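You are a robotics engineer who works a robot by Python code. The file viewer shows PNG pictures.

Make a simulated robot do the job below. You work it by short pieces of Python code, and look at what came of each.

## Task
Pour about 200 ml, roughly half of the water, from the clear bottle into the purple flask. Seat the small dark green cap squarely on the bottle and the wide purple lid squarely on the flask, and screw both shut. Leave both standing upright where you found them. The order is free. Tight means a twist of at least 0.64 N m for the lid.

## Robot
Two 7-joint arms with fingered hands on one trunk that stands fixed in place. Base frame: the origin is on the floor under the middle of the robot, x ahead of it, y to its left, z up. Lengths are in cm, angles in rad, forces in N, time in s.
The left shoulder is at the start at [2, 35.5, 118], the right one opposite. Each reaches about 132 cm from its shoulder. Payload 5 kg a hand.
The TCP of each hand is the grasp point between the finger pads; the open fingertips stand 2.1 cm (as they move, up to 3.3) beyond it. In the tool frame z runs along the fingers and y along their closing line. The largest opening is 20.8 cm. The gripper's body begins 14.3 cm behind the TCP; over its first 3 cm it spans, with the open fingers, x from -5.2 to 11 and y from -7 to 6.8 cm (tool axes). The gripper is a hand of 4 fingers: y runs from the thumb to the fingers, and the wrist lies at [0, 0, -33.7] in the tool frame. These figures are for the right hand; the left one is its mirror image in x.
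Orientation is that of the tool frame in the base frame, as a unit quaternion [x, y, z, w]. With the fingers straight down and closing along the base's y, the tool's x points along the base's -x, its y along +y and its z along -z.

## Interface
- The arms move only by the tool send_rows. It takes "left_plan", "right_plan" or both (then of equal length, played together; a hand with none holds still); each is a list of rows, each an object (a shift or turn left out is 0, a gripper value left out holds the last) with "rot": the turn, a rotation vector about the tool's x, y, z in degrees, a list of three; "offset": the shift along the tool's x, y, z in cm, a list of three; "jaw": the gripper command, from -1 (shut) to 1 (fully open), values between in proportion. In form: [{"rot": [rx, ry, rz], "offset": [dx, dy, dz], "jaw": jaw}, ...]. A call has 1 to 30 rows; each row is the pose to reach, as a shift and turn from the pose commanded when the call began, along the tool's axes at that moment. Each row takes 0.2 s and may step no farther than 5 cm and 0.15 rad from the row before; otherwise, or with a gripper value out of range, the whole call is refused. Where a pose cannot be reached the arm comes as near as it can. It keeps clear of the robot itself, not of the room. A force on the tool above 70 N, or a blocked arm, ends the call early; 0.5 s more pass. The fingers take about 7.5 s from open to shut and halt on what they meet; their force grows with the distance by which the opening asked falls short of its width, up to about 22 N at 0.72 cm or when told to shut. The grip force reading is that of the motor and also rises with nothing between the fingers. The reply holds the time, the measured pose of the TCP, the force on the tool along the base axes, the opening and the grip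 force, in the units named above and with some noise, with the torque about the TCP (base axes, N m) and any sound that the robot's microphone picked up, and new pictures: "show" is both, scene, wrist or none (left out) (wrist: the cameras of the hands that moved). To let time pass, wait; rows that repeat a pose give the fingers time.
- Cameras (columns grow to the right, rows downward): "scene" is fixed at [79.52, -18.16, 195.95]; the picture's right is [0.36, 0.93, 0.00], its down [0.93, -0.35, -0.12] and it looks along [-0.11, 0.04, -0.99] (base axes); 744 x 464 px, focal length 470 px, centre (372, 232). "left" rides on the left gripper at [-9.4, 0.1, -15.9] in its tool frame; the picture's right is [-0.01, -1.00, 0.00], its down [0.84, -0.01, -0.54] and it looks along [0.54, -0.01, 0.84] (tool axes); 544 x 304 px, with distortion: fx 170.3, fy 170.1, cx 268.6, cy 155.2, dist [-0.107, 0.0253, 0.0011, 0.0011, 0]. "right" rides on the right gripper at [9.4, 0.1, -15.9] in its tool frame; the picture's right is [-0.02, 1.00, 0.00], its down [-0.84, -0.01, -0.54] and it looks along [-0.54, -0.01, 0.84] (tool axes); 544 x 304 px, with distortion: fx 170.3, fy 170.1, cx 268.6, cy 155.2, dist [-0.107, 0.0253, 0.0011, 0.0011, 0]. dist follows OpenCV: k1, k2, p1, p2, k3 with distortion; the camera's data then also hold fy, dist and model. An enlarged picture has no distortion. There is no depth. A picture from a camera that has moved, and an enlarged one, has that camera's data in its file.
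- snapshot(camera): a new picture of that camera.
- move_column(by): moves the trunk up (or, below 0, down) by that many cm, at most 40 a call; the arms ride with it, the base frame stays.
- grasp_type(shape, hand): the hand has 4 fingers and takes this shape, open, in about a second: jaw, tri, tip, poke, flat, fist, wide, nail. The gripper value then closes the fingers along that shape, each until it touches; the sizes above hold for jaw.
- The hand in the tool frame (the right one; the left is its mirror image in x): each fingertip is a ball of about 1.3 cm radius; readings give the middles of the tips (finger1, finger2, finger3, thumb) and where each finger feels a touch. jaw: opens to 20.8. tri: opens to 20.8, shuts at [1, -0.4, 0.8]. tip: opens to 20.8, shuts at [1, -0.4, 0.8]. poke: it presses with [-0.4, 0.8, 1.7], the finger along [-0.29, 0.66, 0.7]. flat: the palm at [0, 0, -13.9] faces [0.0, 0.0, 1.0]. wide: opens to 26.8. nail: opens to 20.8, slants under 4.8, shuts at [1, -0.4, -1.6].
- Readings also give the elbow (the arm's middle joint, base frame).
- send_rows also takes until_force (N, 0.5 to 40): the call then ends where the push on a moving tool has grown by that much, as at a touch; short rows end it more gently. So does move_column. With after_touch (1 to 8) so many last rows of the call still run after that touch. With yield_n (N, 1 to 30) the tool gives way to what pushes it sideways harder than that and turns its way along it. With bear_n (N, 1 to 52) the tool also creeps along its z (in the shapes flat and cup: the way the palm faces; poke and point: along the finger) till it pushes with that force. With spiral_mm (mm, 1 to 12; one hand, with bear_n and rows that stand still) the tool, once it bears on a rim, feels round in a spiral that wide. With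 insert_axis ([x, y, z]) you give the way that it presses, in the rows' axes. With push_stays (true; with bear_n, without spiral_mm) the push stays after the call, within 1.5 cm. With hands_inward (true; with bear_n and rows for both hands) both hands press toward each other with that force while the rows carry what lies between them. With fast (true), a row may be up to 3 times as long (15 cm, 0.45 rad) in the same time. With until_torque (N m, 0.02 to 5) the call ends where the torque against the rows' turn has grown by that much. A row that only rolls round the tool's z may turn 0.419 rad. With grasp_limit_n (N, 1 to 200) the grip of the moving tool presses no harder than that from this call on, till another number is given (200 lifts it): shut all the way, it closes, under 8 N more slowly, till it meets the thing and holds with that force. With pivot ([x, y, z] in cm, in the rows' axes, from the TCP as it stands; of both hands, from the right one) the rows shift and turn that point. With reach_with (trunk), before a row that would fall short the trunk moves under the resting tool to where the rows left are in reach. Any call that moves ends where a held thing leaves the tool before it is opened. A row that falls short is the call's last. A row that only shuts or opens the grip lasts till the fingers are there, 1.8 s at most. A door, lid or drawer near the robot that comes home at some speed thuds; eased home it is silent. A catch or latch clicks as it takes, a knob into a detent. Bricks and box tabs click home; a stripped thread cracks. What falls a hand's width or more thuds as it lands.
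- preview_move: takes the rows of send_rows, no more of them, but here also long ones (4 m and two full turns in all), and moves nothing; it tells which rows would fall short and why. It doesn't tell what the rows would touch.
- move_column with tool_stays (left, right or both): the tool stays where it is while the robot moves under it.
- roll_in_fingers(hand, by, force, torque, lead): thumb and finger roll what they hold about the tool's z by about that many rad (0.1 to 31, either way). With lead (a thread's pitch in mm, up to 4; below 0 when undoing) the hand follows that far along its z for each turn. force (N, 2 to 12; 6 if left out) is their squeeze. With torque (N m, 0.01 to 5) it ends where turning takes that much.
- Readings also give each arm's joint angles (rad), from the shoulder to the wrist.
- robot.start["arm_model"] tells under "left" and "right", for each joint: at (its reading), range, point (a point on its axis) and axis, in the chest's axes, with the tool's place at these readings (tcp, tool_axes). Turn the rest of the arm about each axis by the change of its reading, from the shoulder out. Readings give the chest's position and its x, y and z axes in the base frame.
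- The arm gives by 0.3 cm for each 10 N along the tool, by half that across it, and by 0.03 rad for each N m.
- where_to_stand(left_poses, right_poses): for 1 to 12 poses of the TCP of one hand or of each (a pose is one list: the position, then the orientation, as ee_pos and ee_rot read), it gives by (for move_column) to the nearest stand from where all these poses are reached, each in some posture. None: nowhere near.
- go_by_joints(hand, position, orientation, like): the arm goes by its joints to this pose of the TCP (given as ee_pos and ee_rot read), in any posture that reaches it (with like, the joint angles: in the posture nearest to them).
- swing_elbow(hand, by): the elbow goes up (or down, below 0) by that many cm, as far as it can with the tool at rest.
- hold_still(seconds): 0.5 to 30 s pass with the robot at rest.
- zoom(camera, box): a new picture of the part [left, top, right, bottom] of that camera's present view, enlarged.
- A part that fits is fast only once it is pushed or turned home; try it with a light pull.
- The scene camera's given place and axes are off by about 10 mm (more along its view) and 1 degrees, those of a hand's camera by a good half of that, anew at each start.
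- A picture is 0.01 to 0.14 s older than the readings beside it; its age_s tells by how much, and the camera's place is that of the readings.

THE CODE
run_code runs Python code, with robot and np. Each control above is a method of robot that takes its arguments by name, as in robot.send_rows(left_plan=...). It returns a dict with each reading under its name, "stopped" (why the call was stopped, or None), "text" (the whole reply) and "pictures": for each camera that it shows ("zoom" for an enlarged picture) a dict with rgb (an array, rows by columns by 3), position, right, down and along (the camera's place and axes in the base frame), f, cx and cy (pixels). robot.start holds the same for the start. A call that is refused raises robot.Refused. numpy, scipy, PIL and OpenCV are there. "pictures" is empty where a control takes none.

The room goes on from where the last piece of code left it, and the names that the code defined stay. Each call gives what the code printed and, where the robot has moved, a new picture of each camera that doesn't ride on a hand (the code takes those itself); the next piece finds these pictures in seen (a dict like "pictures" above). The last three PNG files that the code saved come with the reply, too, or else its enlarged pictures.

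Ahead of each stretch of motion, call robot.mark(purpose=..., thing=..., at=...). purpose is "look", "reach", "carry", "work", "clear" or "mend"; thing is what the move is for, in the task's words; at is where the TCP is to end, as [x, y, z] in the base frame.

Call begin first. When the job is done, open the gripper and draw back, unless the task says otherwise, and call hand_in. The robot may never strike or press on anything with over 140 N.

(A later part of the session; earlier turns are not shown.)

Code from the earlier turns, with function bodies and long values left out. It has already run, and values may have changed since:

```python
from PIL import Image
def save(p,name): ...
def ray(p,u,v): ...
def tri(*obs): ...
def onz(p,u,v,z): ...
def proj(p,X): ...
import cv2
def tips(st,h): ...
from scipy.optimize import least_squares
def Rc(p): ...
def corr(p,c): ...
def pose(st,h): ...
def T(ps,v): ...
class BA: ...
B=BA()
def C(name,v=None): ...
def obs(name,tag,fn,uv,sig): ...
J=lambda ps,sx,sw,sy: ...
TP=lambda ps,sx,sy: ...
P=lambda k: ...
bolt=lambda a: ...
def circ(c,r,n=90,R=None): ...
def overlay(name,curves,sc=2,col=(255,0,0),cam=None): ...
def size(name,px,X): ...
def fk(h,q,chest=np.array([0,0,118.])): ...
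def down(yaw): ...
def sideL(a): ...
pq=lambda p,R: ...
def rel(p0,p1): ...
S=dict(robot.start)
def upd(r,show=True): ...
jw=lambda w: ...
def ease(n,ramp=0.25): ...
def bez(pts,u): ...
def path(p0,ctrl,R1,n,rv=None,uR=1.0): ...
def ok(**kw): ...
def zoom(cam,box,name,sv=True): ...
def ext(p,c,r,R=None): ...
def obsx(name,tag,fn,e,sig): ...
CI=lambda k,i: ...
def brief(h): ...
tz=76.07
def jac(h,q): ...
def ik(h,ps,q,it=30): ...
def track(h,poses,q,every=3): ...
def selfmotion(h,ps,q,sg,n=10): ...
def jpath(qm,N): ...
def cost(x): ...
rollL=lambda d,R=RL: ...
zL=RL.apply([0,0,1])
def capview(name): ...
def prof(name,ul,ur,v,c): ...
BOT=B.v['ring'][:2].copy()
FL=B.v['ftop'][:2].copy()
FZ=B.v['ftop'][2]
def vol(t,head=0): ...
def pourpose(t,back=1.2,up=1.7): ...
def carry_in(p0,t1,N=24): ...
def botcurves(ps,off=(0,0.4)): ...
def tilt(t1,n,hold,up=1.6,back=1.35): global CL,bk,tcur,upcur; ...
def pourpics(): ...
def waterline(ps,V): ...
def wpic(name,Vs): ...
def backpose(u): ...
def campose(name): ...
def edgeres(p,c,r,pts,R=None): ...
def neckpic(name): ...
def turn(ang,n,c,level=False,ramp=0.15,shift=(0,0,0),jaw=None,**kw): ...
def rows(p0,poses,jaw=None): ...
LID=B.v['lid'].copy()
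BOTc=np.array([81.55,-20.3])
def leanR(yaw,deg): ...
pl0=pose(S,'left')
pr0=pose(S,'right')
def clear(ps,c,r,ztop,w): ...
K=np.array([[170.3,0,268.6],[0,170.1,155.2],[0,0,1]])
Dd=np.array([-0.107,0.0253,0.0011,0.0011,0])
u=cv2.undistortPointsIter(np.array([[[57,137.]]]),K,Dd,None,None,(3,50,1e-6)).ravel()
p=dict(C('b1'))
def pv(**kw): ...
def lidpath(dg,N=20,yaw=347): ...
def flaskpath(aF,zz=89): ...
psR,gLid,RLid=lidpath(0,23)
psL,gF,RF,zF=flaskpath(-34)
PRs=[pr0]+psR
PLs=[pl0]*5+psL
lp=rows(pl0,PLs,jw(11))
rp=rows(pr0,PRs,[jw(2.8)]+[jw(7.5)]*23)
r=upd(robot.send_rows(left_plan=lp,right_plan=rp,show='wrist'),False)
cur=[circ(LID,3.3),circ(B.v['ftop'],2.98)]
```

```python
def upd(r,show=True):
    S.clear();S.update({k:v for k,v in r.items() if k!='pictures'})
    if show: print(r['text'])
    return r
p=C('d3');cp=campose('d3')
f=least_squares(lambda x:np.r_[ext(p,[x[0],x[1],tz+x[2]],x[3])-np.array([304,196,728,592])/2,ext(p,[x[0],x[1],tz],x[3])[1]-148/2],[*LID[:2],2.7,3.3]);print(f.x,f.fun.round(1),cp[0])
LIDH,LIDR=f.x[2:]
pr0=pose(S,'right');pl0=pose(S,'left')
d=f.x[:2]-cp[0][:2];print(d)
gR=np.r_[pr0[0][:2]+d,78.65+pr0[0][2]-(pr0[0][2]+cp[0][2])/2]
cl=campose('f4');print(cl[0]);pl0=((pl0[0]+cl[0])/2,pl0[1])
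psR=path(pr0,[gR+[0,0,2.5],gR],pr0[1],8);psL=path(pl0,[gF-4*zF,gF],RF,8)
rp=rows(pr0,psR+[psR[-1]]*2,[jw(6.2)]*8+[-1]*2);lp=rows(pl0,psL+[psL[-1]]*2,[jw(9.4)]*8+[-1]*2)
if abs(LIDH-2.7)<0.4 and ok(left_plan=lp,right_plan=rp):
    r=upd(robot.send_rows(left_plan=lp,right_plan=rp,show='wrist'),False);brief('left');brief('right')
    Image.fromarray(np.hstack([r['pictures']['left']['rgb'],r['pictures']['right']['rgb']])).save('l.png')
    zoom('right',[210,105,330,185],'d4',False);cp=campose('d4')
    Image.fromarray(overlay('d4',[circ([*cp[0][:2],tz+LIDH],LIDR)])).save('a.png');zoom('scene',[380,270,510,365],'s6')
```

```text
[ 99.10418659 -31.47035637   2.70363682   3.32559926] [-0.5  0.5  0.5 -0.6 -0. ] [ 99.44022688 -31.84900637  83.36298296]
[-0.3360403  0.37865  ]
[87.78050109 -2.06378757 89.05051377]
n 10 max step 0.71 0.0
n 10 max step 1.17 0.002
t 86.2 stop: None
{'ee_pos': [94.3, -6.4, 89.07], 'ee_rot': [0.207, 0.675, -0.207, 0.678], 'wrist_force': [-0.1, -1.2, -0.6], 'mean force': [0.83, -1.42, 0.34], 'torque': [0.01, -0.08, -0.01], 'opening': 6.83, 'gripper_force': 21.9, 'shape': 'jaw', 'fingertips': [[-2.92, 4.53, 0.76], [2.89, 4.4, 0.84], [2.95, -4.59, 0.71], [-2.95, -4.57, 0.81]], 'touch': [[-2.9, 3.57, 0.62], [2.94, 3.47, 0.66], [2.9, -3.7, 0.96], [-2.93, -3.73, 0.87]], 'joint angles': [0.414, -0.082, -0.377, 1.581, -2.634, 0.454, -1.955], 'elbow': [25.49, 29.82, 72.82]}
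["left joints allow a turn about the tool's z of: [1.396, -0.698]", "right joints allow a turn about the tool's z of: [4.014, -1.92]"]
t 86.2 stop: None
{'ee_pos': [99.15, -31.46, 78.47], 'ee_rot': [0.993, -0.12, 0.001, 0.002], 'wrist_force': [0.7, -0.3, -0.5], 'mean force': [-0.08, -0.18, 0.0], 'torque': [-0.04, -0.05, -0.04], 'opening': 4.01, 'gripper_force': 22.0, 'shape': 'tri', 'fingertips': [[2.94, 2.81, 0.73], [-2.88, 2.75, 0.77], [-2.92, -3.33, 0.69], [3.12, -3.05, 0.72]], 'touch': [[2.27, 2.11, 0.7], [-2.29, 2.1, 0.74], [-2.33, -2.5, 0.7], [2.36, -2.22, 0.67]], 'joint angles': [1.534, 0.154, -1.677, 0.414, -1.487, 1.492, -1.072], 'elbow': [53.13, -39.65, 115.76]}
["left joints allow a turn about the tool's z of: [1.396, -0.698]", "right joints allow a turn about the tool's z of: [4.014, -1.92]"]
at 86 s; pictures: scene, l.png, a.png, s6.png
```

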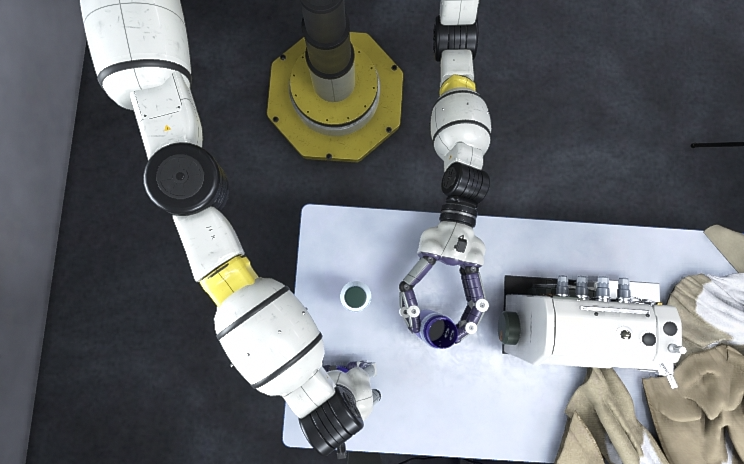

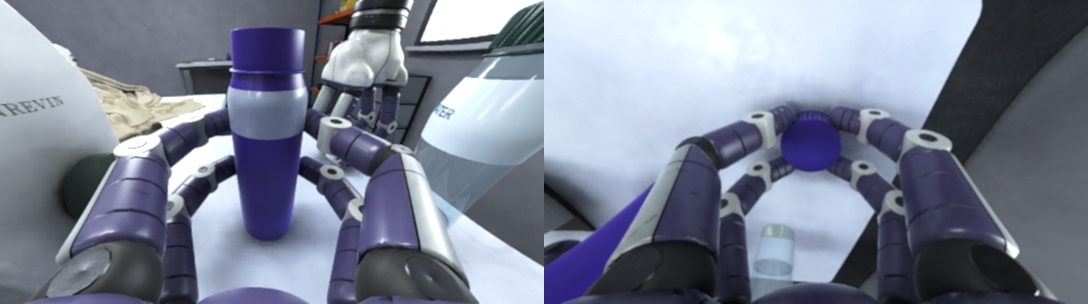

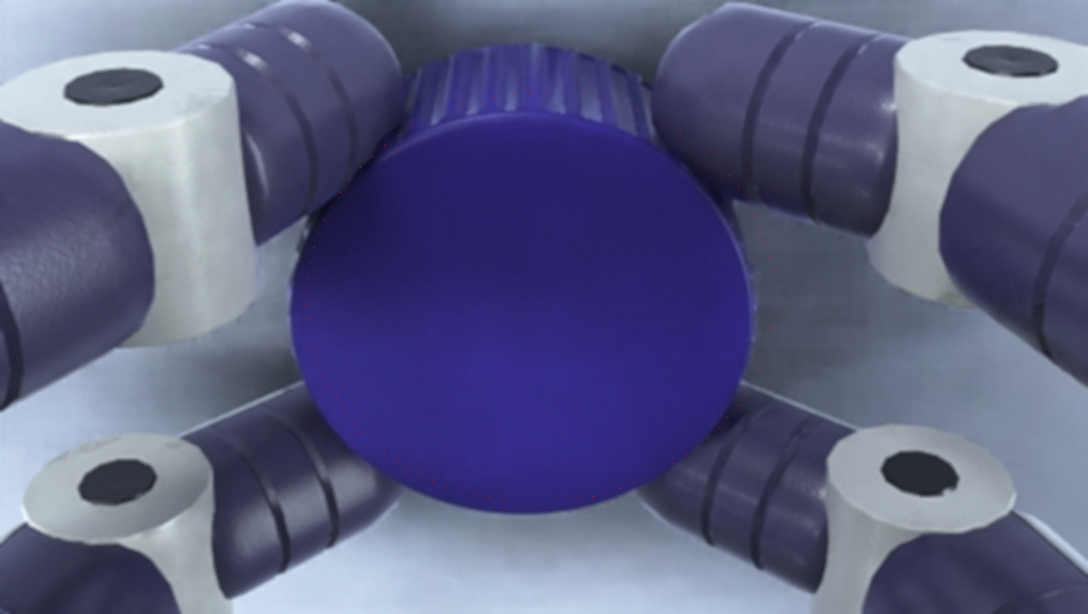

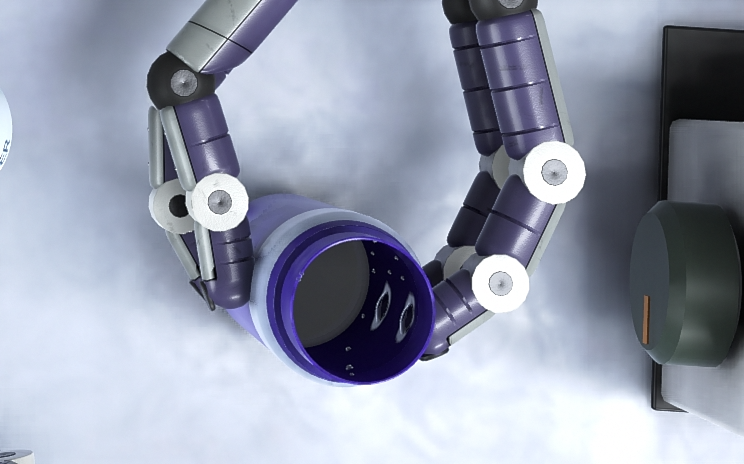

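```python
p=C('d4');cp=campose('d4')
f=least_squares(lambda x:ext(p,[x[0],x[1],tz+LIDH],x[2])-np.array([290,110,755,513])/2,[*cp[0][:2],3.3])
LIDT=cp[1].inv().apply(np.r_[f.x[:2],tz]-cp[0]);print(LIDT,f.x,f.fun.round(1))
pr0=pose(S,'right');pl0=pose(S,'left');PF=pl0
pr0=((pr0[0]+cp[0])/2,pr0[1]);LIDT[2]=pr0[0][2]-tz
MV=np.array([-6.4,1.6,0]);FN=FL+MV[:2]
psL=path(pl0,[pl0[0]+[0,0,2],pl0[0]+MV+[0,0,2],pl0[0]+MV-[0,0,0.08]],pl0[1],14)
R1=down(477);tgt=np.r_[FN,FZ+1.0]-R1.apply(LIDT)
psR=path(pr0,[[97,-31,100],[94,-24,112],tgt+[1,-2,9],tgt],R1,22,rv=[0,0,-np.radians(131)])
psL+=[psL[-1]]*8
print(clear(psR,BOTc,2.3,101.4,4),clear(psL,BOTc,3.4,101.4,7)[-1])
print([(round(np.linalg.norm(p[0][:2]-FN),1),round(p[0][2]-LIDT[2]-FZ,1)) for p in psR[10:]])
lp=rows(pl0,psL);rp=rows(pr0,psR)
robot.mark(purpose='carry',thing='wide purple lid',at=[float(x) for x in tgt-[0,0,2.8]])
if ok(left_plan=lp,right_plan=rp):
    r=upd(robot.send_rows(left_plan=lp,right_plan=rp,show='wrist'),False);brief('left');brief('right')
    zoom('left',[210,0,330,80],'f5',False);zoom('right',[210,75,330,185],'d5',False)
    cp=campose('d5');lc=T(cp,LIDT);print(lc,FN)
    Image.fromarray(overlay('f5',[circ(lc,LIDR),circ([*FN,FZ],2.98)])).save('a.png')
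    Image.fromarray(overlay('d5',[circ(lc+[0,0,LIDH],LIDR),circ([*lc[:2],96.9],3.25),circ([*lc[:2],FZ],2.98)])).save('b.png')
```

```text
[-0.22431658 -0.26155847  2.44661968] [ 99.03608063 -31.05626523   3.3266975 ] [ 0.3 -0.3 -0.3  0.4]
[7.5, 7.7, 8.0, 8.5, 9.1, 8.4, 7.4, 6.4, 6.3, 5.8, 5.6, 5.9, 5.6, 5.9, 6.4, 6.9, 7.5, 8.1, 8.5, 8.7, 8.4, 8.2] 6.5
[(np.float64(20.9), np.float64(0.2)), (np.float64(19.0), np.float64(2.3)), (np.float64(16.7), np.float64(4.0)), (np.float64(14.2), np.float64(5.3)), (np.float64(11.5), np.float64(6.2)), (np.float64(8.7), np.float64(6.6)), (np.float64(5.9), np.float64(6.3)), (np.float64(3.3), np.float64(5.4)), (np.float64(1.4), np.float64(4.0)), (np.float64(0.4), np.float64(2.5)), (np.float64(0.3), np.float64(1.4)), (np.float64(0.3), np.float64(1.0))]
n 22 max step 0.69 0.0
n 22 max step 2.84 0.127
t 91.1 stop: None
{'ee_pos': [87.81, -4.8, 88.98], 'ee_rot': [0.207, 0.675, -0.207, 0.677], 'wrist_force': [0.1, -0.7, -2.1], 'torque': [0.0, 0.0, -0.01], 'opening': 6.83, 'gripper_force': 22.2, 'shape': 'jaw', 'fingertips': [[-2.92, 4.53, 0.76], [2.89, 4.4, 0.84], [2.95, -4.59, 0.71], [-2.95, -4.57, 0.81]], 'touch': [[-3.02, 3.5, 0.61], [2.91, 3.47, 0.67], [2.83, -3.82, 0.93], [-2.89, -3.7, 0.89]], 'joint angles': [0.284, -0.084, -0.36, 1.761, -2.677, 0.522, -1.957], 'elbow': [19.45, 30.1, 70.23]}
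["left joints allow a turn about the tool's z of: [1.396, -0.698]", "right joints allow a turn about the tool's z of: [5.934, 0.0]"]
t 91.1 stop: None
{'ee_pos': [88.38, -5.08, 103.3], 'ee_rot': [0.522, 0.853, 0.003, 0.001], 'wrist_force': [0.1, 0.9, 0.1], 'torque': [0.02, -0.04, 0.02], 'opening': 4.01, 'gripper_force': 22.0, 'shape': 'tri', 'fingertips': [[2.9, 2.81, 0.7], [-2.92, 2.75, 0.68], [-2.9, -3.21, 0.67], [3.12, -3.05, 0.72]], 'touch': [[2.4, 2.1, 0.71], [-2.32, 2.07, 0.68], [-2.4, -2.37, 0.72], [2.42, -2.37, 0.78]], 'joint angles': [1.78, 0.047, -1.548, 0.789, -1.445, 1.733, -2.861], 'elbow': [52.07, -34.09, 128.76]}
["left joints allow a turn about the tool's z of: [1.396, -0.698]", "right joints allow a turn about the tool's z of: [5.934, 0.0]"]
[ 88.30651698  -5.44168203 100.95442954] [88.31491292 -5.14446858]
at 91 s; pictures: scene, a.png, b.png
```

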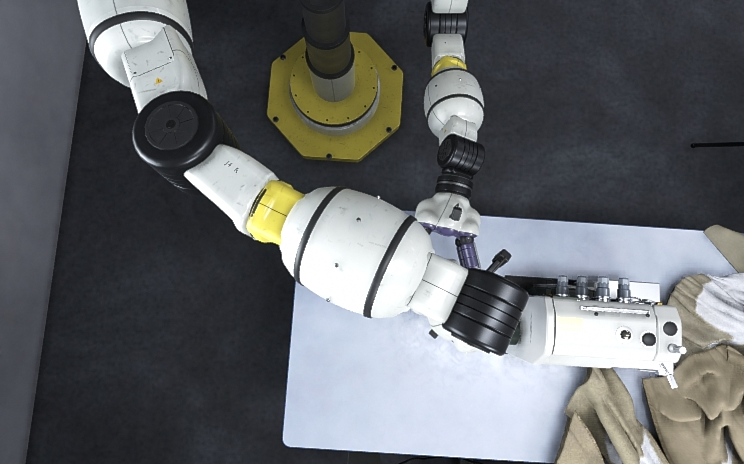

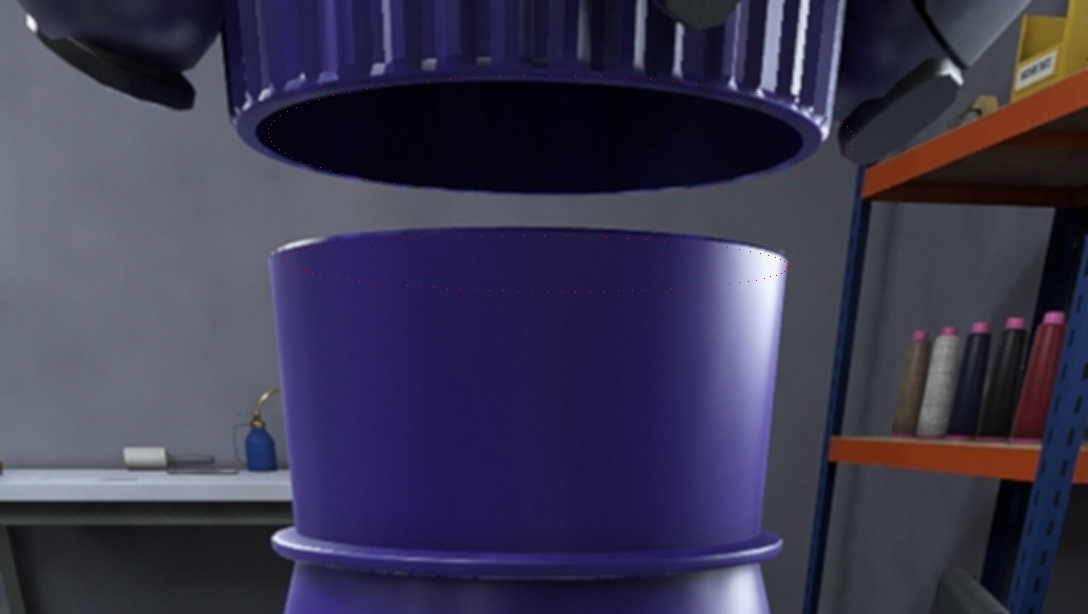

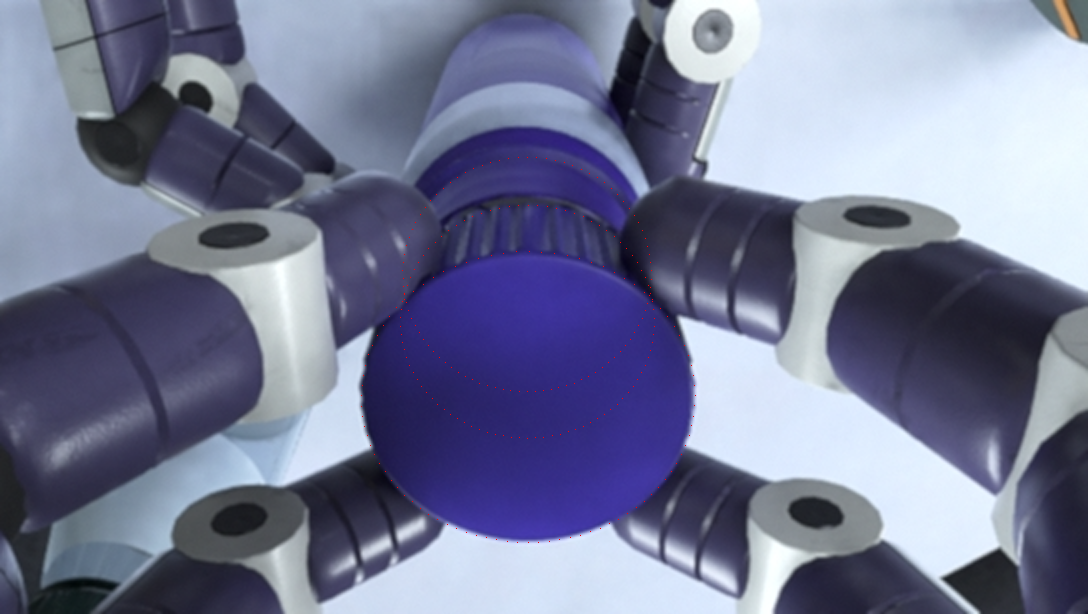

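```python
zoom('right',[222,85,312,135],'d6',False);cp=campose('d6');lc=T(cp,LIDT)
im=overlay('d6',[circ(lc+[0,0,LIDH],LIDR),circ(lc,LIDR),circ([*lc[:2],96.9],3.22),circ([*lc[:2],FZ],2.98)],3)[100:800,330:1330]
Image.fromarray((255*(im/255.)**0.65).astype(np.uint8)).save('a.png')
p=C('f5')
f1=least_squares(lambda x:ext(p,x,2.98)[:3]-np.array([269,227,787])/2,[*FN,FZ]).x
f2=least_squares(lambda x:ext(p,x,LIDR)[[0,2,3]]-np.array([231,830,196])/2,lc).x
f3=least_squares(lambda x:ext(p,[*f1[:2],x[0]],x[1])[[0,2,3]]-np.array([271,783,570])/2,[96.9,3.2]).x
print(f1,f2,f3)
```

```text
[88.01464042 -4.82357852 99.84399632] [ 88.19883597  -4.96854992 100.90990851] [96.95557996  3.29848818]
at 91 s; pictures: a.png
```

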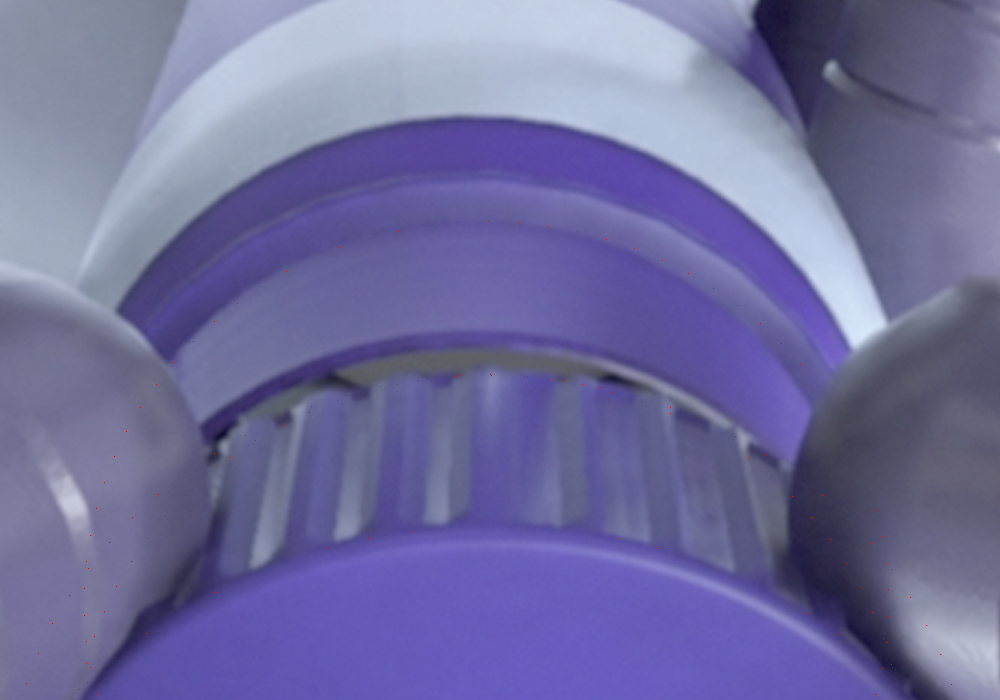

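```python
pr0=pose(S,'right');d=np.array([-0.28,0.21,0])
ps=[(pr0[0]+d*min(1,(i+1)/2)-[0,0,3.4*e],pr0[1]) for i,e in enumerate(ease(12,0.4))]
r=upd(robot.send_rows(right_plan=rows(pr0,ps),until_force=3),False);brief('right');print(S['left_wrist_force'])
zoom('left',[210,0,330,80],'f6',False);Image.fromarray(overlay('f6',[])).save('a.png');zoom('right',[222,85,312,135],'d7')
```

```text
n 12 max step 0.4 0.0
t 94.1 stop: stopped in row 12 (right hand): the force on the tool changed by as much as was asked; the commanded pose now lies on the row's line, as far along as the tool got
{'ee_pos': [88.05, -4.8, 99.97], 'ee_rot': [0.522, 0.853, 0.003, -0.001], 'wrist_force': [0.3, -1.7, 0.0], 'torque': [-0.04, -0.07, -0.01], 'opening': 3.97, 'gripper_force': 21.7, 'shape': 'tri', 'fingertips': [[2.9, 2.9, 0.73], [-2.95, 2.98, 0.64], [-2.9, -3.14, 0.75], [2.97, -2.96, 0.73]], 'touch': [[2.45, 2.07, 0.75], [-2.36, 2.16, 0.78], [-2.34, -2.39, 0.7], [2.38, -2.34, 0.67]], 'joint angles': [1.756, 0.066, -1.578, 0.838, -1.436, 1.689, -2.833], 'elbow': [52.33, -35.24, 127.39]}
["right joints allow a turn about the tool's z of: [5.934, -0.175]", "stopped in row 12 (right hand): the force on the tool changed by as much as was asked; the commanded pose now lies on the row's line, as far along as the tool got"]
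[-0.9, 1.3, -3.1]
at 94 s; pictures: scene, a.png, d7.png
```

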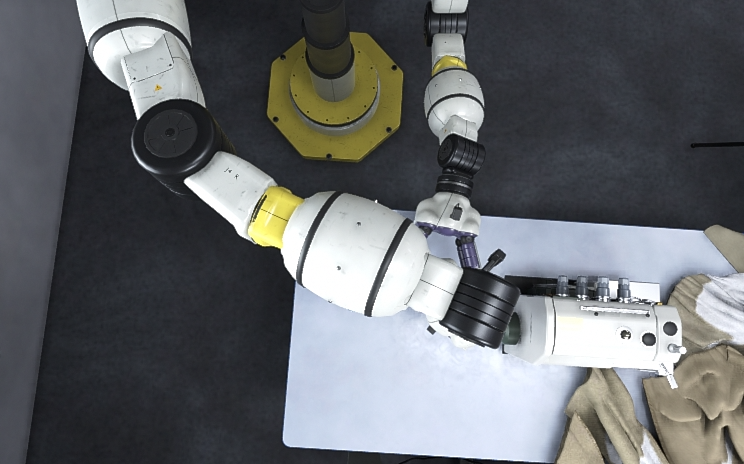

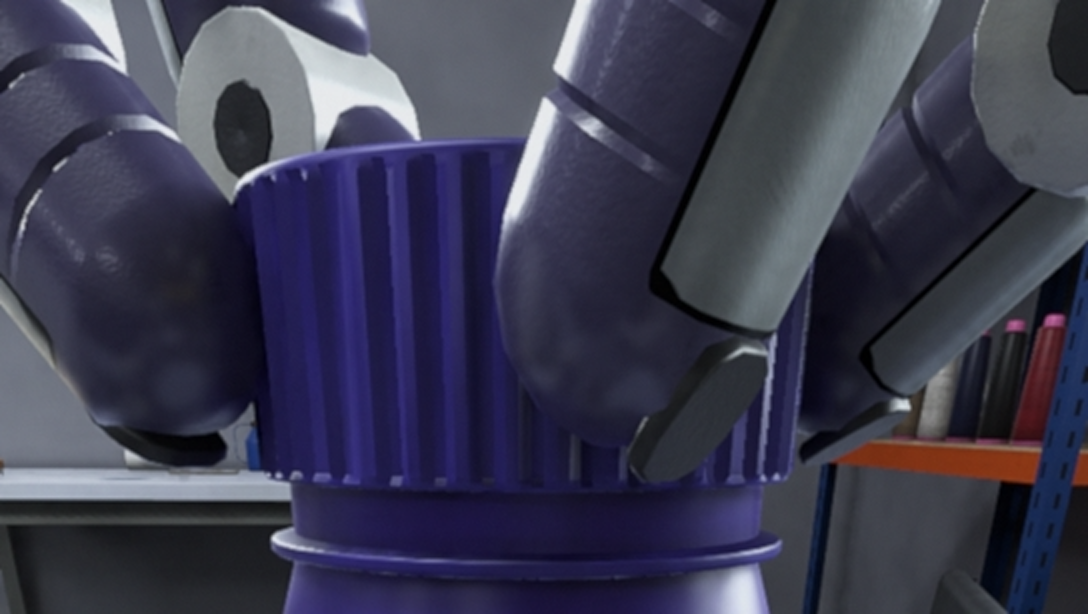

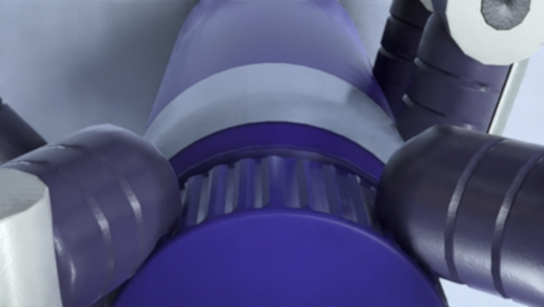

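```python
robot.mark(purpose='work',thing='wide purple lid',at=[88.05,-4.9,99.6])
turn(3.95,30,[-0.2,-0.17,1.2],ramp=0.1,level=True,shift=(0.03,-0.07,0),bear_n=4,until_torque=0.4)
zoom('left',[210,0,330,80],'f7',False);Image.fromarray(overlay('f7',[])).save('a.png')
```

```text
n 30 max step 0.06 0.142
t 100.6 stop: None
{'ee_pos': [87.81, -5.21, 99.79], 'ee_rot': [-0.58, 0.815, 0.003, -0.001], 'wrist_force': [1.7, 1.9, 3.7], 'torque': [0.1, 0.01, 0.08], 'opening': 3.97, 'gripper_force': 22.8, 'shape': 'tri', 'fingertips': [[3.0, 2.93, 0.73], [-2.95, 2.98, 0.64], [-2.9, -3.14, 0.75], [2.97, -2.96, 0.73]], 'touch': [[2.4, 2.08, 0.68], [-2.31, 2.19, 0.72], [-2.4, -2.37, 0.69], [2.45, -2.26, 0.74]], 'joint angles': [1.799, 0.068, -1.689, 0.845, -1.326, 1.646, 1.105], 'elbow': [51.87, -34.94, 129.32]}
["right joints allow a turn about the tool's z of: [1.92, -4.014]"]
left [-0.8, -3.0, -5.0] [0.17, -0.16, -0.07]
turned 3.95
at 101 s; pictures: scene, a.png
```

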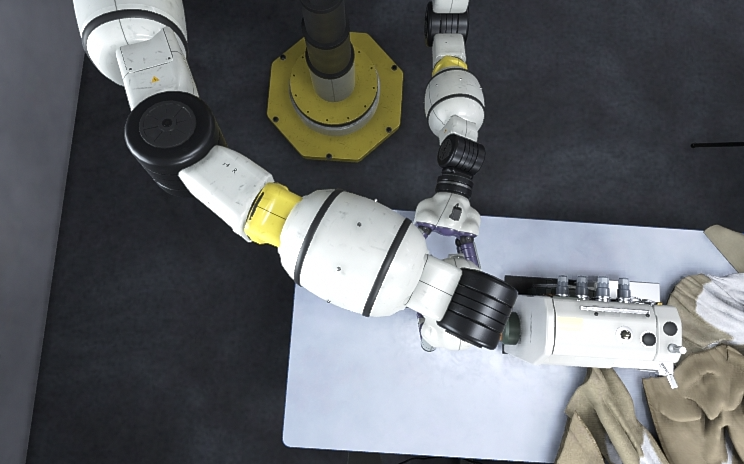

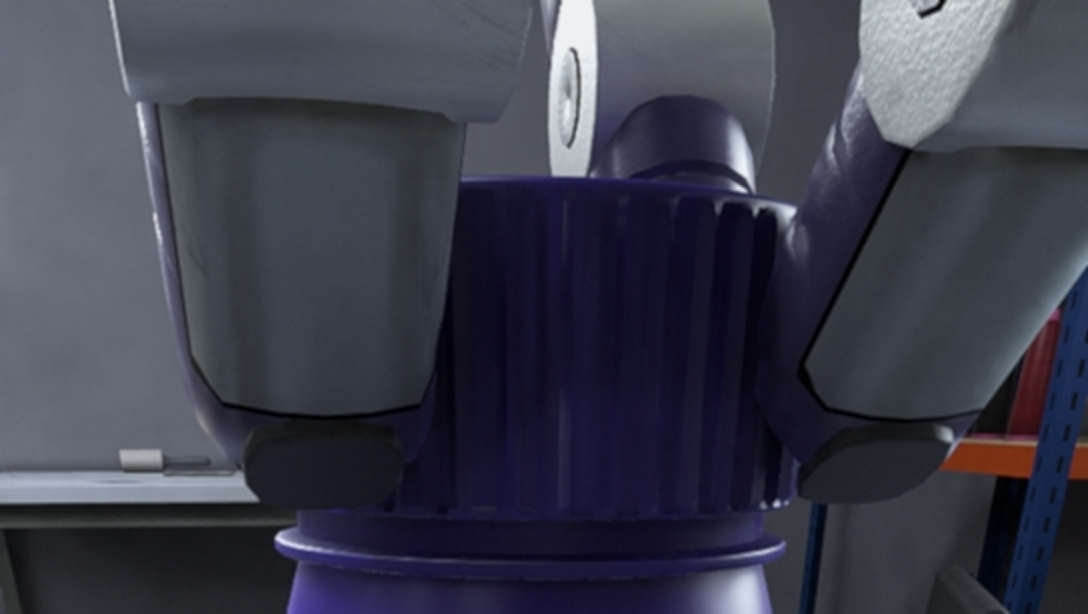

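```python
turn(1.78,24,[-0.18,-0.13,1.2],ramp=0.06,shift=(0.06,0.11,0),bear_n=4,until_torque=0.75)
zoom('left',[210,0,330,80],'f8',False);Image.fromarray(overlay('f8',[])).save('a.png');zoom('right',[210,75,330,185],'d8')
```

```text
n 24 max step 0.05 0.077
t 103.4 stop: stopped in row 10 (right hand): the torque grew by the amount asked; the commanded pose is now the measured one
{'ee_pos': [87.82, -5.06, 99.57], 'ee_rot': [-0.307, 0.952, 0.003, 0.0], 'wrist_force': [0.2, 0.0, 2.4], 'torque': [0.09, -0.04, 0.23], 'opening': 3.99, 'gripper_force': 22.4, 'shape': 'tri', 'fingertips': [[3.0, 2.93, 0.73], [-2.95, 2.98, 0.64], [-2.9, -3.14, 0.75], [2.97, -2.96, 0.73]], 'touch': [[2.38, 2.09, 0.67], [-2.34, 2.17, 0.73], [-2.4, -2.42, 0.7], [2.34, -2.36, 0.65]], 'joint angles': [1.81, 0.066, -1.716, 0.846, -1.302, 1.632, 1.717], 'elbow': [51.86, -35.21, 129.57]}
["right joints allow a turn about the tool's z of: [1.222, -4.712]", 'stopped in row 10 (right hand): the torque grew by the amount asked; the commanded pose is now the measured one']
left [-0.5, -0.5, -5.0] [-0.06, -0.03, -0.18]
turned 0.61
at 103 s; pictures: scene, a.png, d8.png
```

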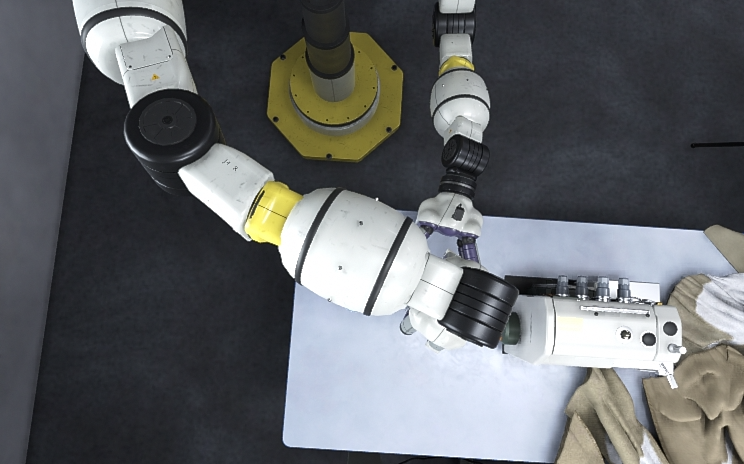

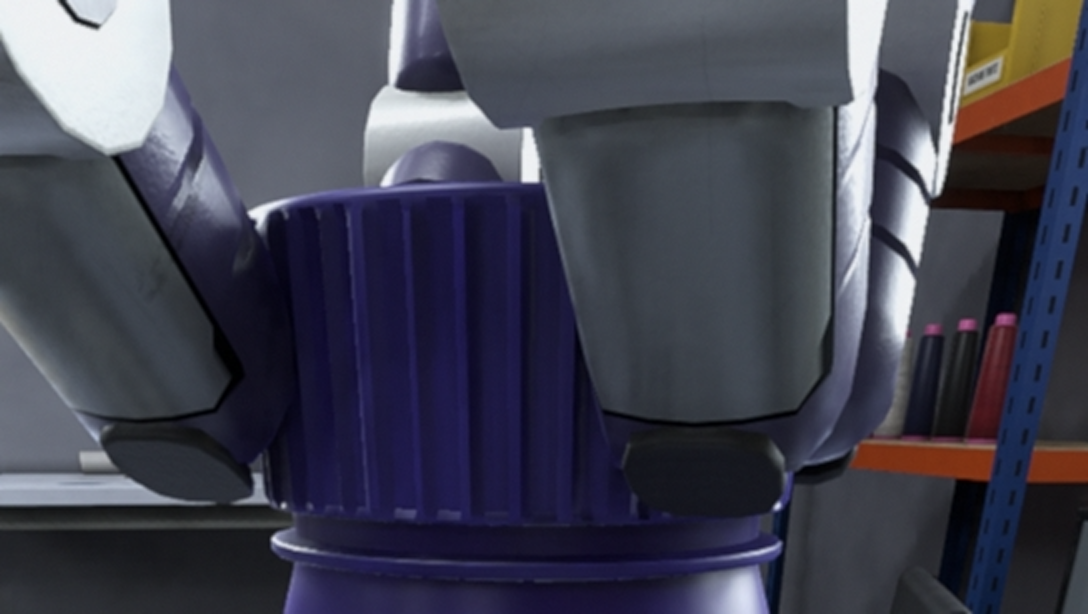

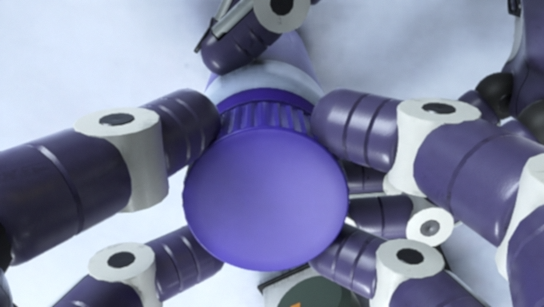

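```python
pl=[{'rot':[0,0,a]} for a in(1.2,2.4,3.5,4.4,5.0,5.0,5.0)]
r=upd(robot.send_rows(right_plan=pl,until_torque=0.75),False);brief('right');print(S['left_torque'],S['left_ee_rot'],S['left_ee_pos'])
zoom('left',[210,0,330,80],'f9',False);Image.fromarray(overlay('f9',[])).save('a.png')
```

```text
t 105.7 stop: stopped in row 5 (right hand): the torque grew by the amount asked; the commanded pose is now the measured one
{'ee_pos': [87.79, -4.88, 99.77], 'ee_rot': [-0.268, 0.963, 0.003, -0.002], 'wrist_force': [0.3, 0.8, -0.8], 'torque': [0.07, -0.02, 0.91], 'opening': 3.99, 'gripper_force': 21.6, 'shape': 'tri', 'fingertips': [[2.93, 2.77, 0.72], [-2.95, 2.98, 0.64], [-2.9, -3.14, 0.75], [2.88, -3.1, 0.69]], 'touch': [[2.39, 2.11, 0.68], [-2.3, 2.3, 0.72], [-2.4, -2.43, 0.7], [2.37, -2.29, 0.73]], 'joint angles': [1.812, 0.063, -1.719, 0.84, -1.299, 1.634, 1.798], 'elbow': [52.05, -35.04, 129.56]}
["right joints allow a turn about the tool's z of: [1.222, -4.712]", 'stopped in row 5 (right hand): the torque grew by the amount asked; the commanded pose is now the measured one']
[-0.05, -0.05, -0.93] [0.215, 0.672, -0.215, 0.675] [87.6, -4.88, 88.93]
at 106 s; pictures: scene, a.png
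```

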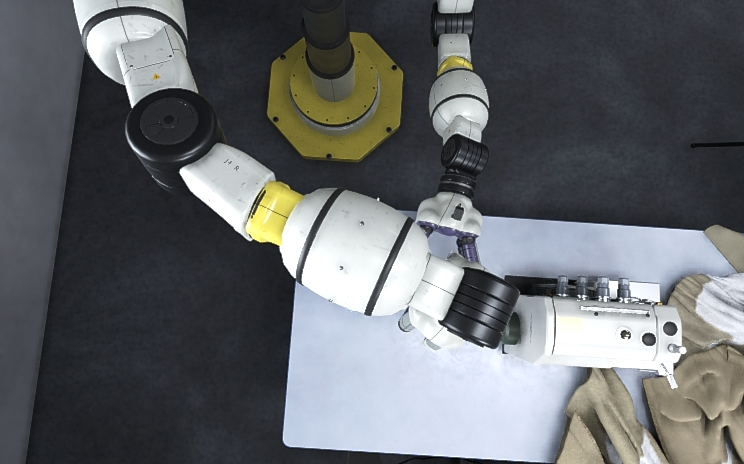

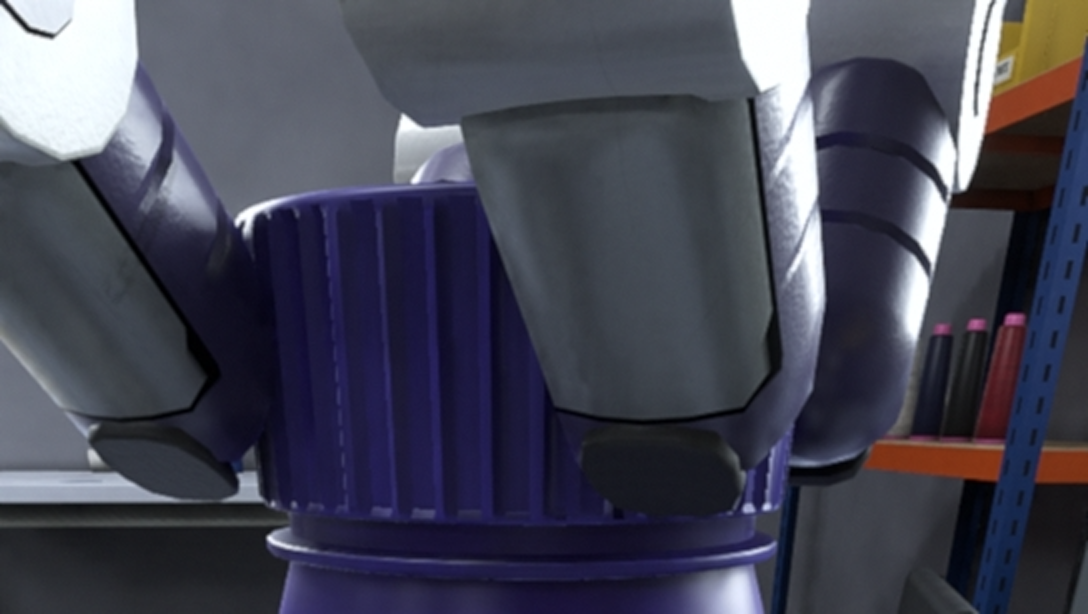

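```python
pr0=pose(S,'right');pl0=pose(S,'left');cl=campose('f9');pl0=((pl0[0]+cl[0])/2,pl0[1]);print(pl0[0],PF[0])
REND=np.array([70,-32,116.])
psR=[pr0]+path(pr0,[pr0[0]+[0,0,13],pr0[0]+[-2,-4,17],REND],pr0[1],19)
end=np.r_[gF[:2],88.9]
psL=[pl0]*6+path(pl0,[pl0[0]+[0,0,2],end+[0,0,2],end],PF[1],14)
print([p[0].round(1) for p in psR[:9]],clear(psR,BOTc,2.3,101.4,9))
lp=rows(pl0,psL);rp=rows(pr0,psR,[jw(6.5)]+[jw(7.5)]*5+[jw(13)]*14)
robot.mark(purpose='carry',thing='purple flask',at=[float(x) for x in end])
if ok(left_plan=lp,right_plan=rp):
    r=upd(robot.send_rows(left_plan=lp,right_plan=rp,show='wrist'),False);brief('left');brief('right')
    zoom('scene',[320,260,490,365],'s7',False)
    Image.fromarray(overlay('s7',[circ([*FL,100.0],3.33),circ([*BOT,101.3],2.2)])).save('a.png');zoom('left',[210,0,330,80],'f10')
```

```text
[87.58611296 -4.84728784 89.00774892] [94.3  -6.4  89.07]
[array([87.8, -4.9, 99.8]), array([ 87.8,  -4.9, 100.2]), array([ 87.8,  -4.9, 101.5]), array([ 87.7,  -5. , 103.5]), array([ 87.5,  -5.4, 106. ]), array([ 87.1,  -6.1, 108.5]), array([ 86.3,  -7.4, 110.8]), array([ 85.2,  -9.1, 112.6]), array([ 83.9, -11.2, 113.8])] [6.9, 6.9, 7.2, 7.3, 7.7, 8.3, 9.0, 9.6, 10.2, 10.9, 11.5, 11.9, 12.2, 12.6, 13.3, 13.8, 14.5, 15.3, 15.9, 16.1]
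n 20 max step 0.7 0.002
n 20 max step 2.72 0.0
t 111.2 stop: None
{'ee_pos': [94.25, -6.49, 89.08], 'ee_rot': [0.209, 0.672, -0.208, 0.679], 'wrist_force': [0.4, 0.6, -1.4], 'torque': [0.12, 0.09, -0.01], 'opening': 6.79, 'gripper_force': 22.2, 'shape': 'jaw', 'fingertips': [[-2.85, 4.47, 0.75], [2.89, 4.5, 0.85], [2.95, -4.59, 0.71], [-2.98, -4.64, 0.75]], 'touch': [[-3.01, 3.62, 0.7], [2.86, 3.43, 0.8], [2.95, -3.71, 0.92], [-2.94, -3.64, 0.84]], 'joint angles': [0.415, -0.077, -0.38, 1.578, -2.618, 0.445, -1.965], 'elbow': [25.69, 29.95, 72.91]}
["left joints allow a turn about the tool's z of: [1.396, -0.698]", "right joints allow a turn about the tool's z of: [1.047, -4.887]"]
t 111.2 stop: None
{'ee_pos': [70.05, -32.02, 116.31], 'ee_rot': [-0.268, 0.964, 0.003, -0.001], 'wrist_force': [0.1, 0.1, 0.0], 'torque': [0.02, 0.05, 0.01], 'opening': 12.8, 'gripper_force': 0.0, 'shape': 'tri', 'fingertips': [[2.83, 7.69, 0.77], [-2.94, 7.8, 0.8], [-2.85, -7.69, 0.72], [2.9, -7.77, 0.82]], 'joint angles': [2.053, 0.691, -1.635, 1.55, -1.194, 1.815, 1.922], 'elbow': [38.98, -65.0, 136.92]}
["left joints allow a turn about the tool's z of: [1.396, -0.698]", "right joints allow a turn about the tool's z of: [1.047, -4.887]"]
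at 111 s; pictures: scene, a.png, f10.png
```

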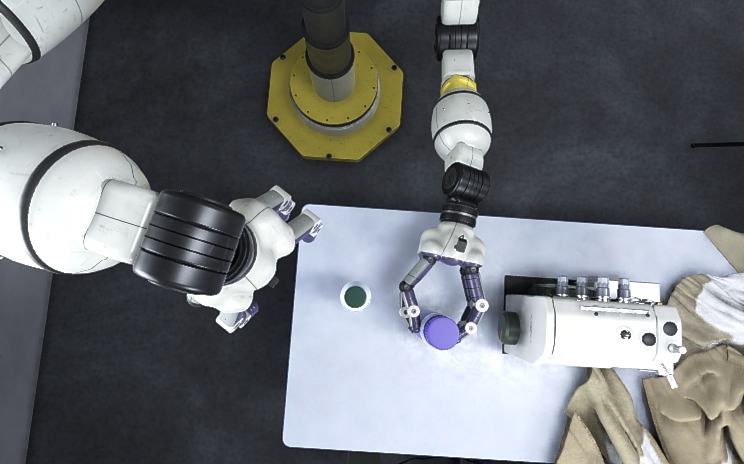

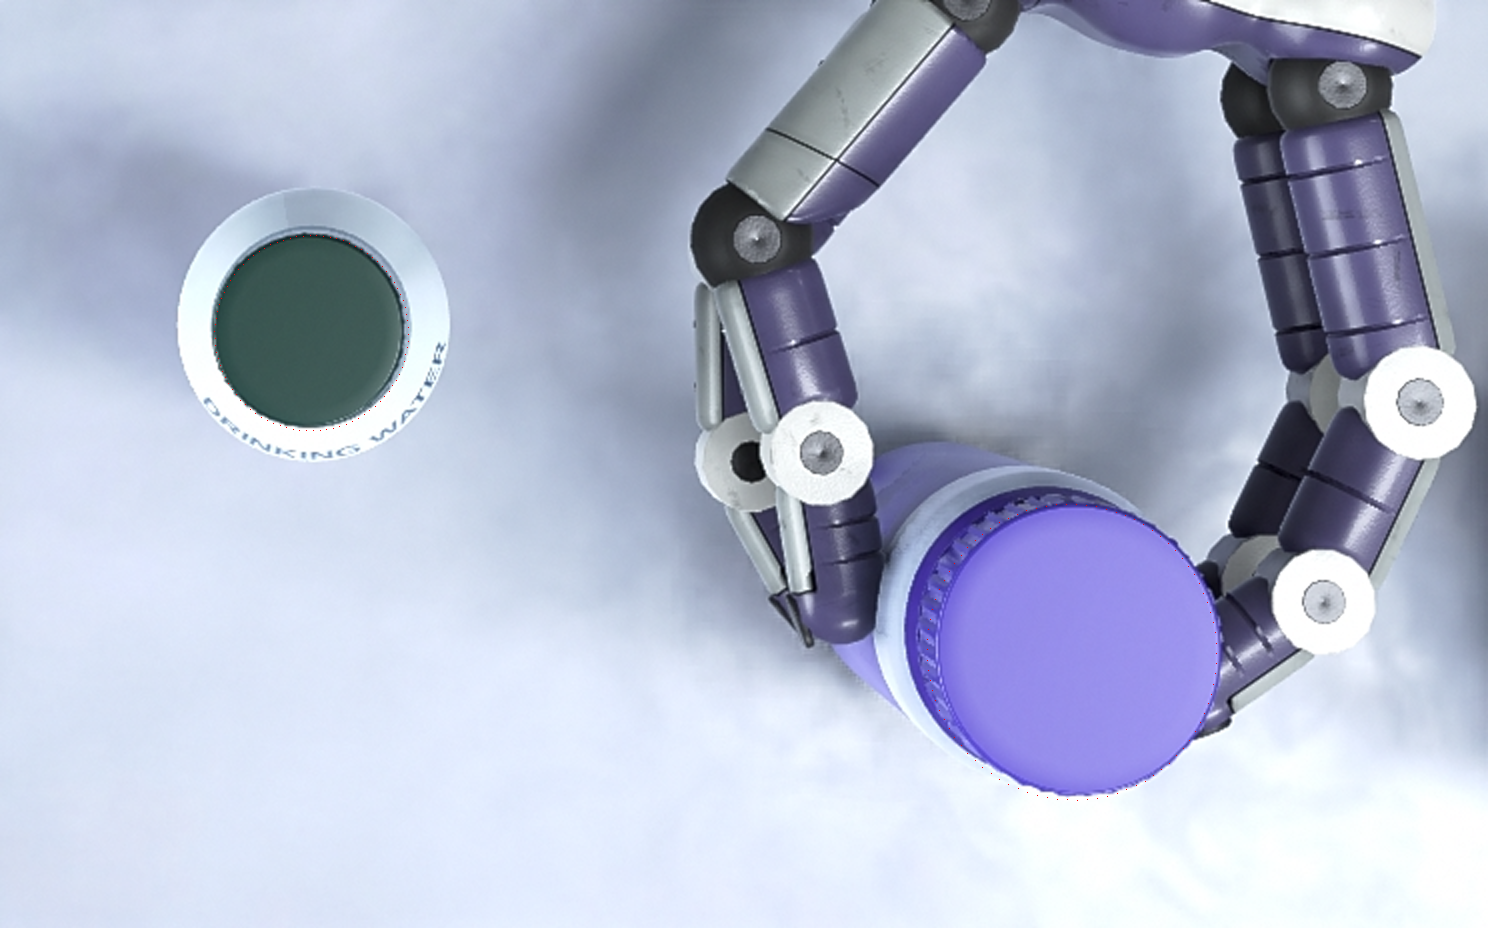

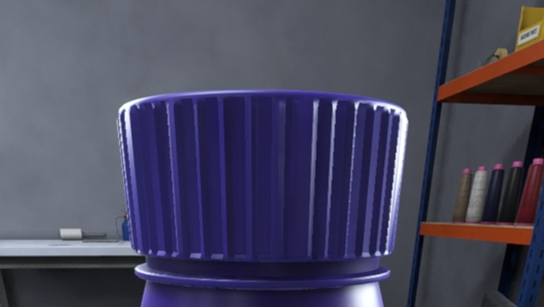

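```python
pl0=pose(S,'left');end=pl0[0]-20*zF+[0,0,4]
ps=[pl0]+path(pl0,[pl0[0]-12*zF,end],pl0[1],12)
lp=rows(pl0,ps,[jw(10)]+[jw(13)]*12)
robot.mark(purpose='clear',thing='purple flask',at=[float(x) for x in end])
if ok(left_plan=lp):
    r=upd(robot.send_rows(left_plan=lp,show='wrist'),False);brief('left')
    zoom('left',[215,35,425,200],'e1');zoom('left',[235,40,410,100],'e2');zoom('scene',[300,250,520,385],'e3',False)
    Image.fromarray(overlay('e3',[circ([*FL,100.0],3.33),circ([*BOT,101.3],2.2)])).save('a.png')
```

```text
n 13 max step 2.09 0.0
t 115.0 stop: None
{'ee_pos': [77.63, 4.72, 93.0], 'ee_rot': [0.208, 0.674, -0.208, 0.678], 'wrist_force': [-0.1, -0.6, -0.1], 'torque': [0.03, 0.04, 0.01], 'opening': 12.74, 'gripper_force': 0.1, 'shape': 'jaw', 'fingertips': [[-2.92, 7.68, 0.76], [2.86, 7.75, 0.81], [2.92, -7.75, 0.71], [-3.05, -7.8, 0.81]], 'joint angles': [0.126, 0.049, -0.295, 2.1, -2.63, 0.667, -1.899], 'elbow': [11.93, 37.18, 68.03]}
["left joints allow a turn about the tool's z of: [1.571, -1.047]"]
at 115 s; pictures: scene, e1.png, e2.png, a.png
```

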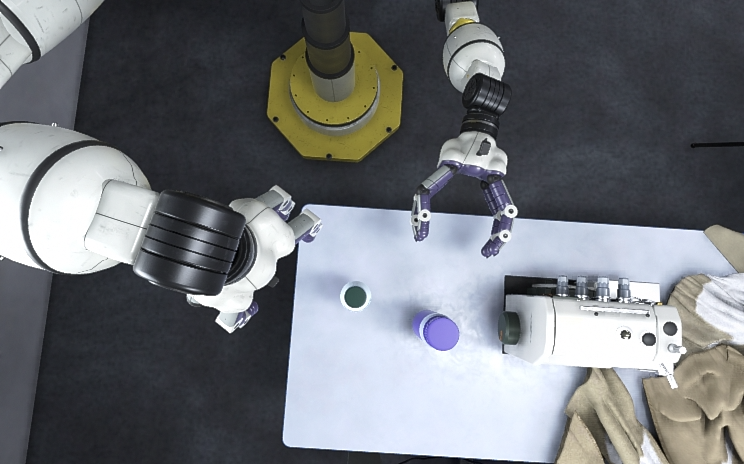

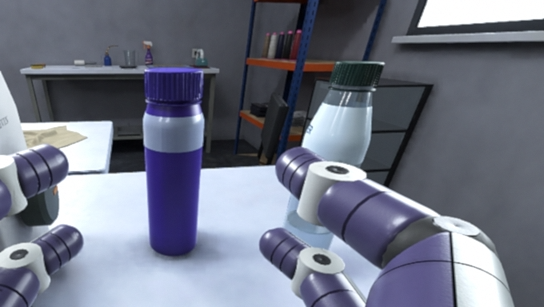

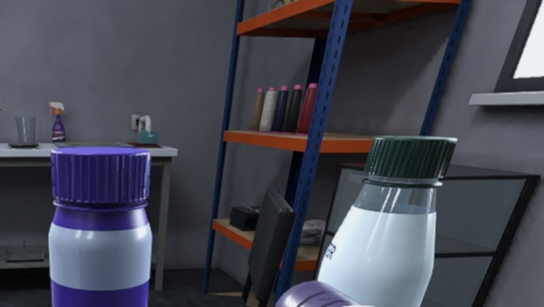

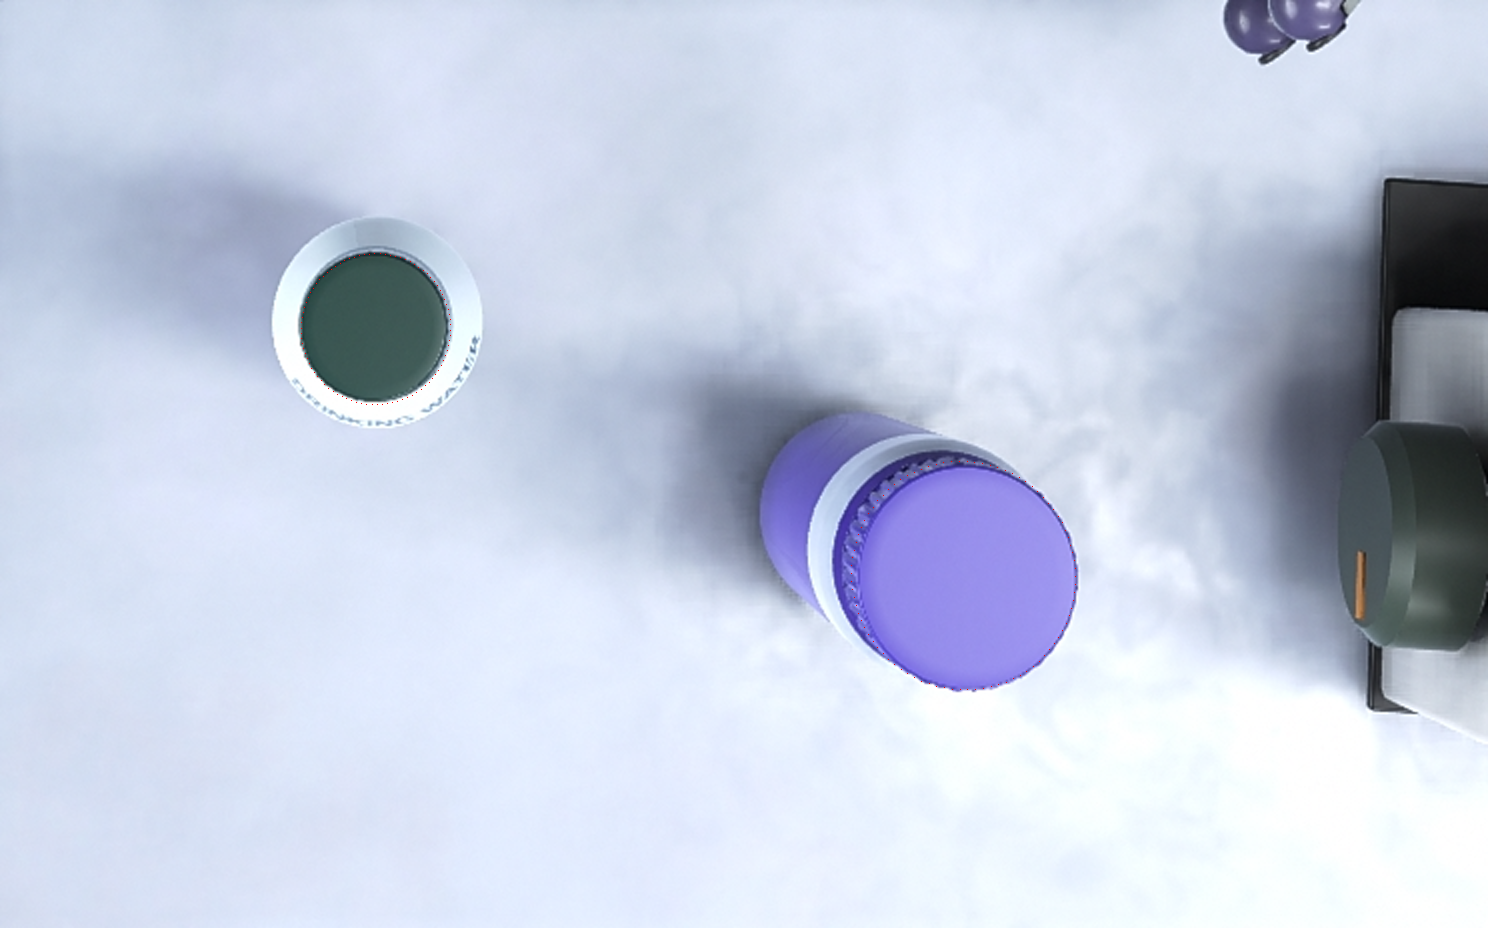

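Request:
hand_in()

```text
Handed in.
```

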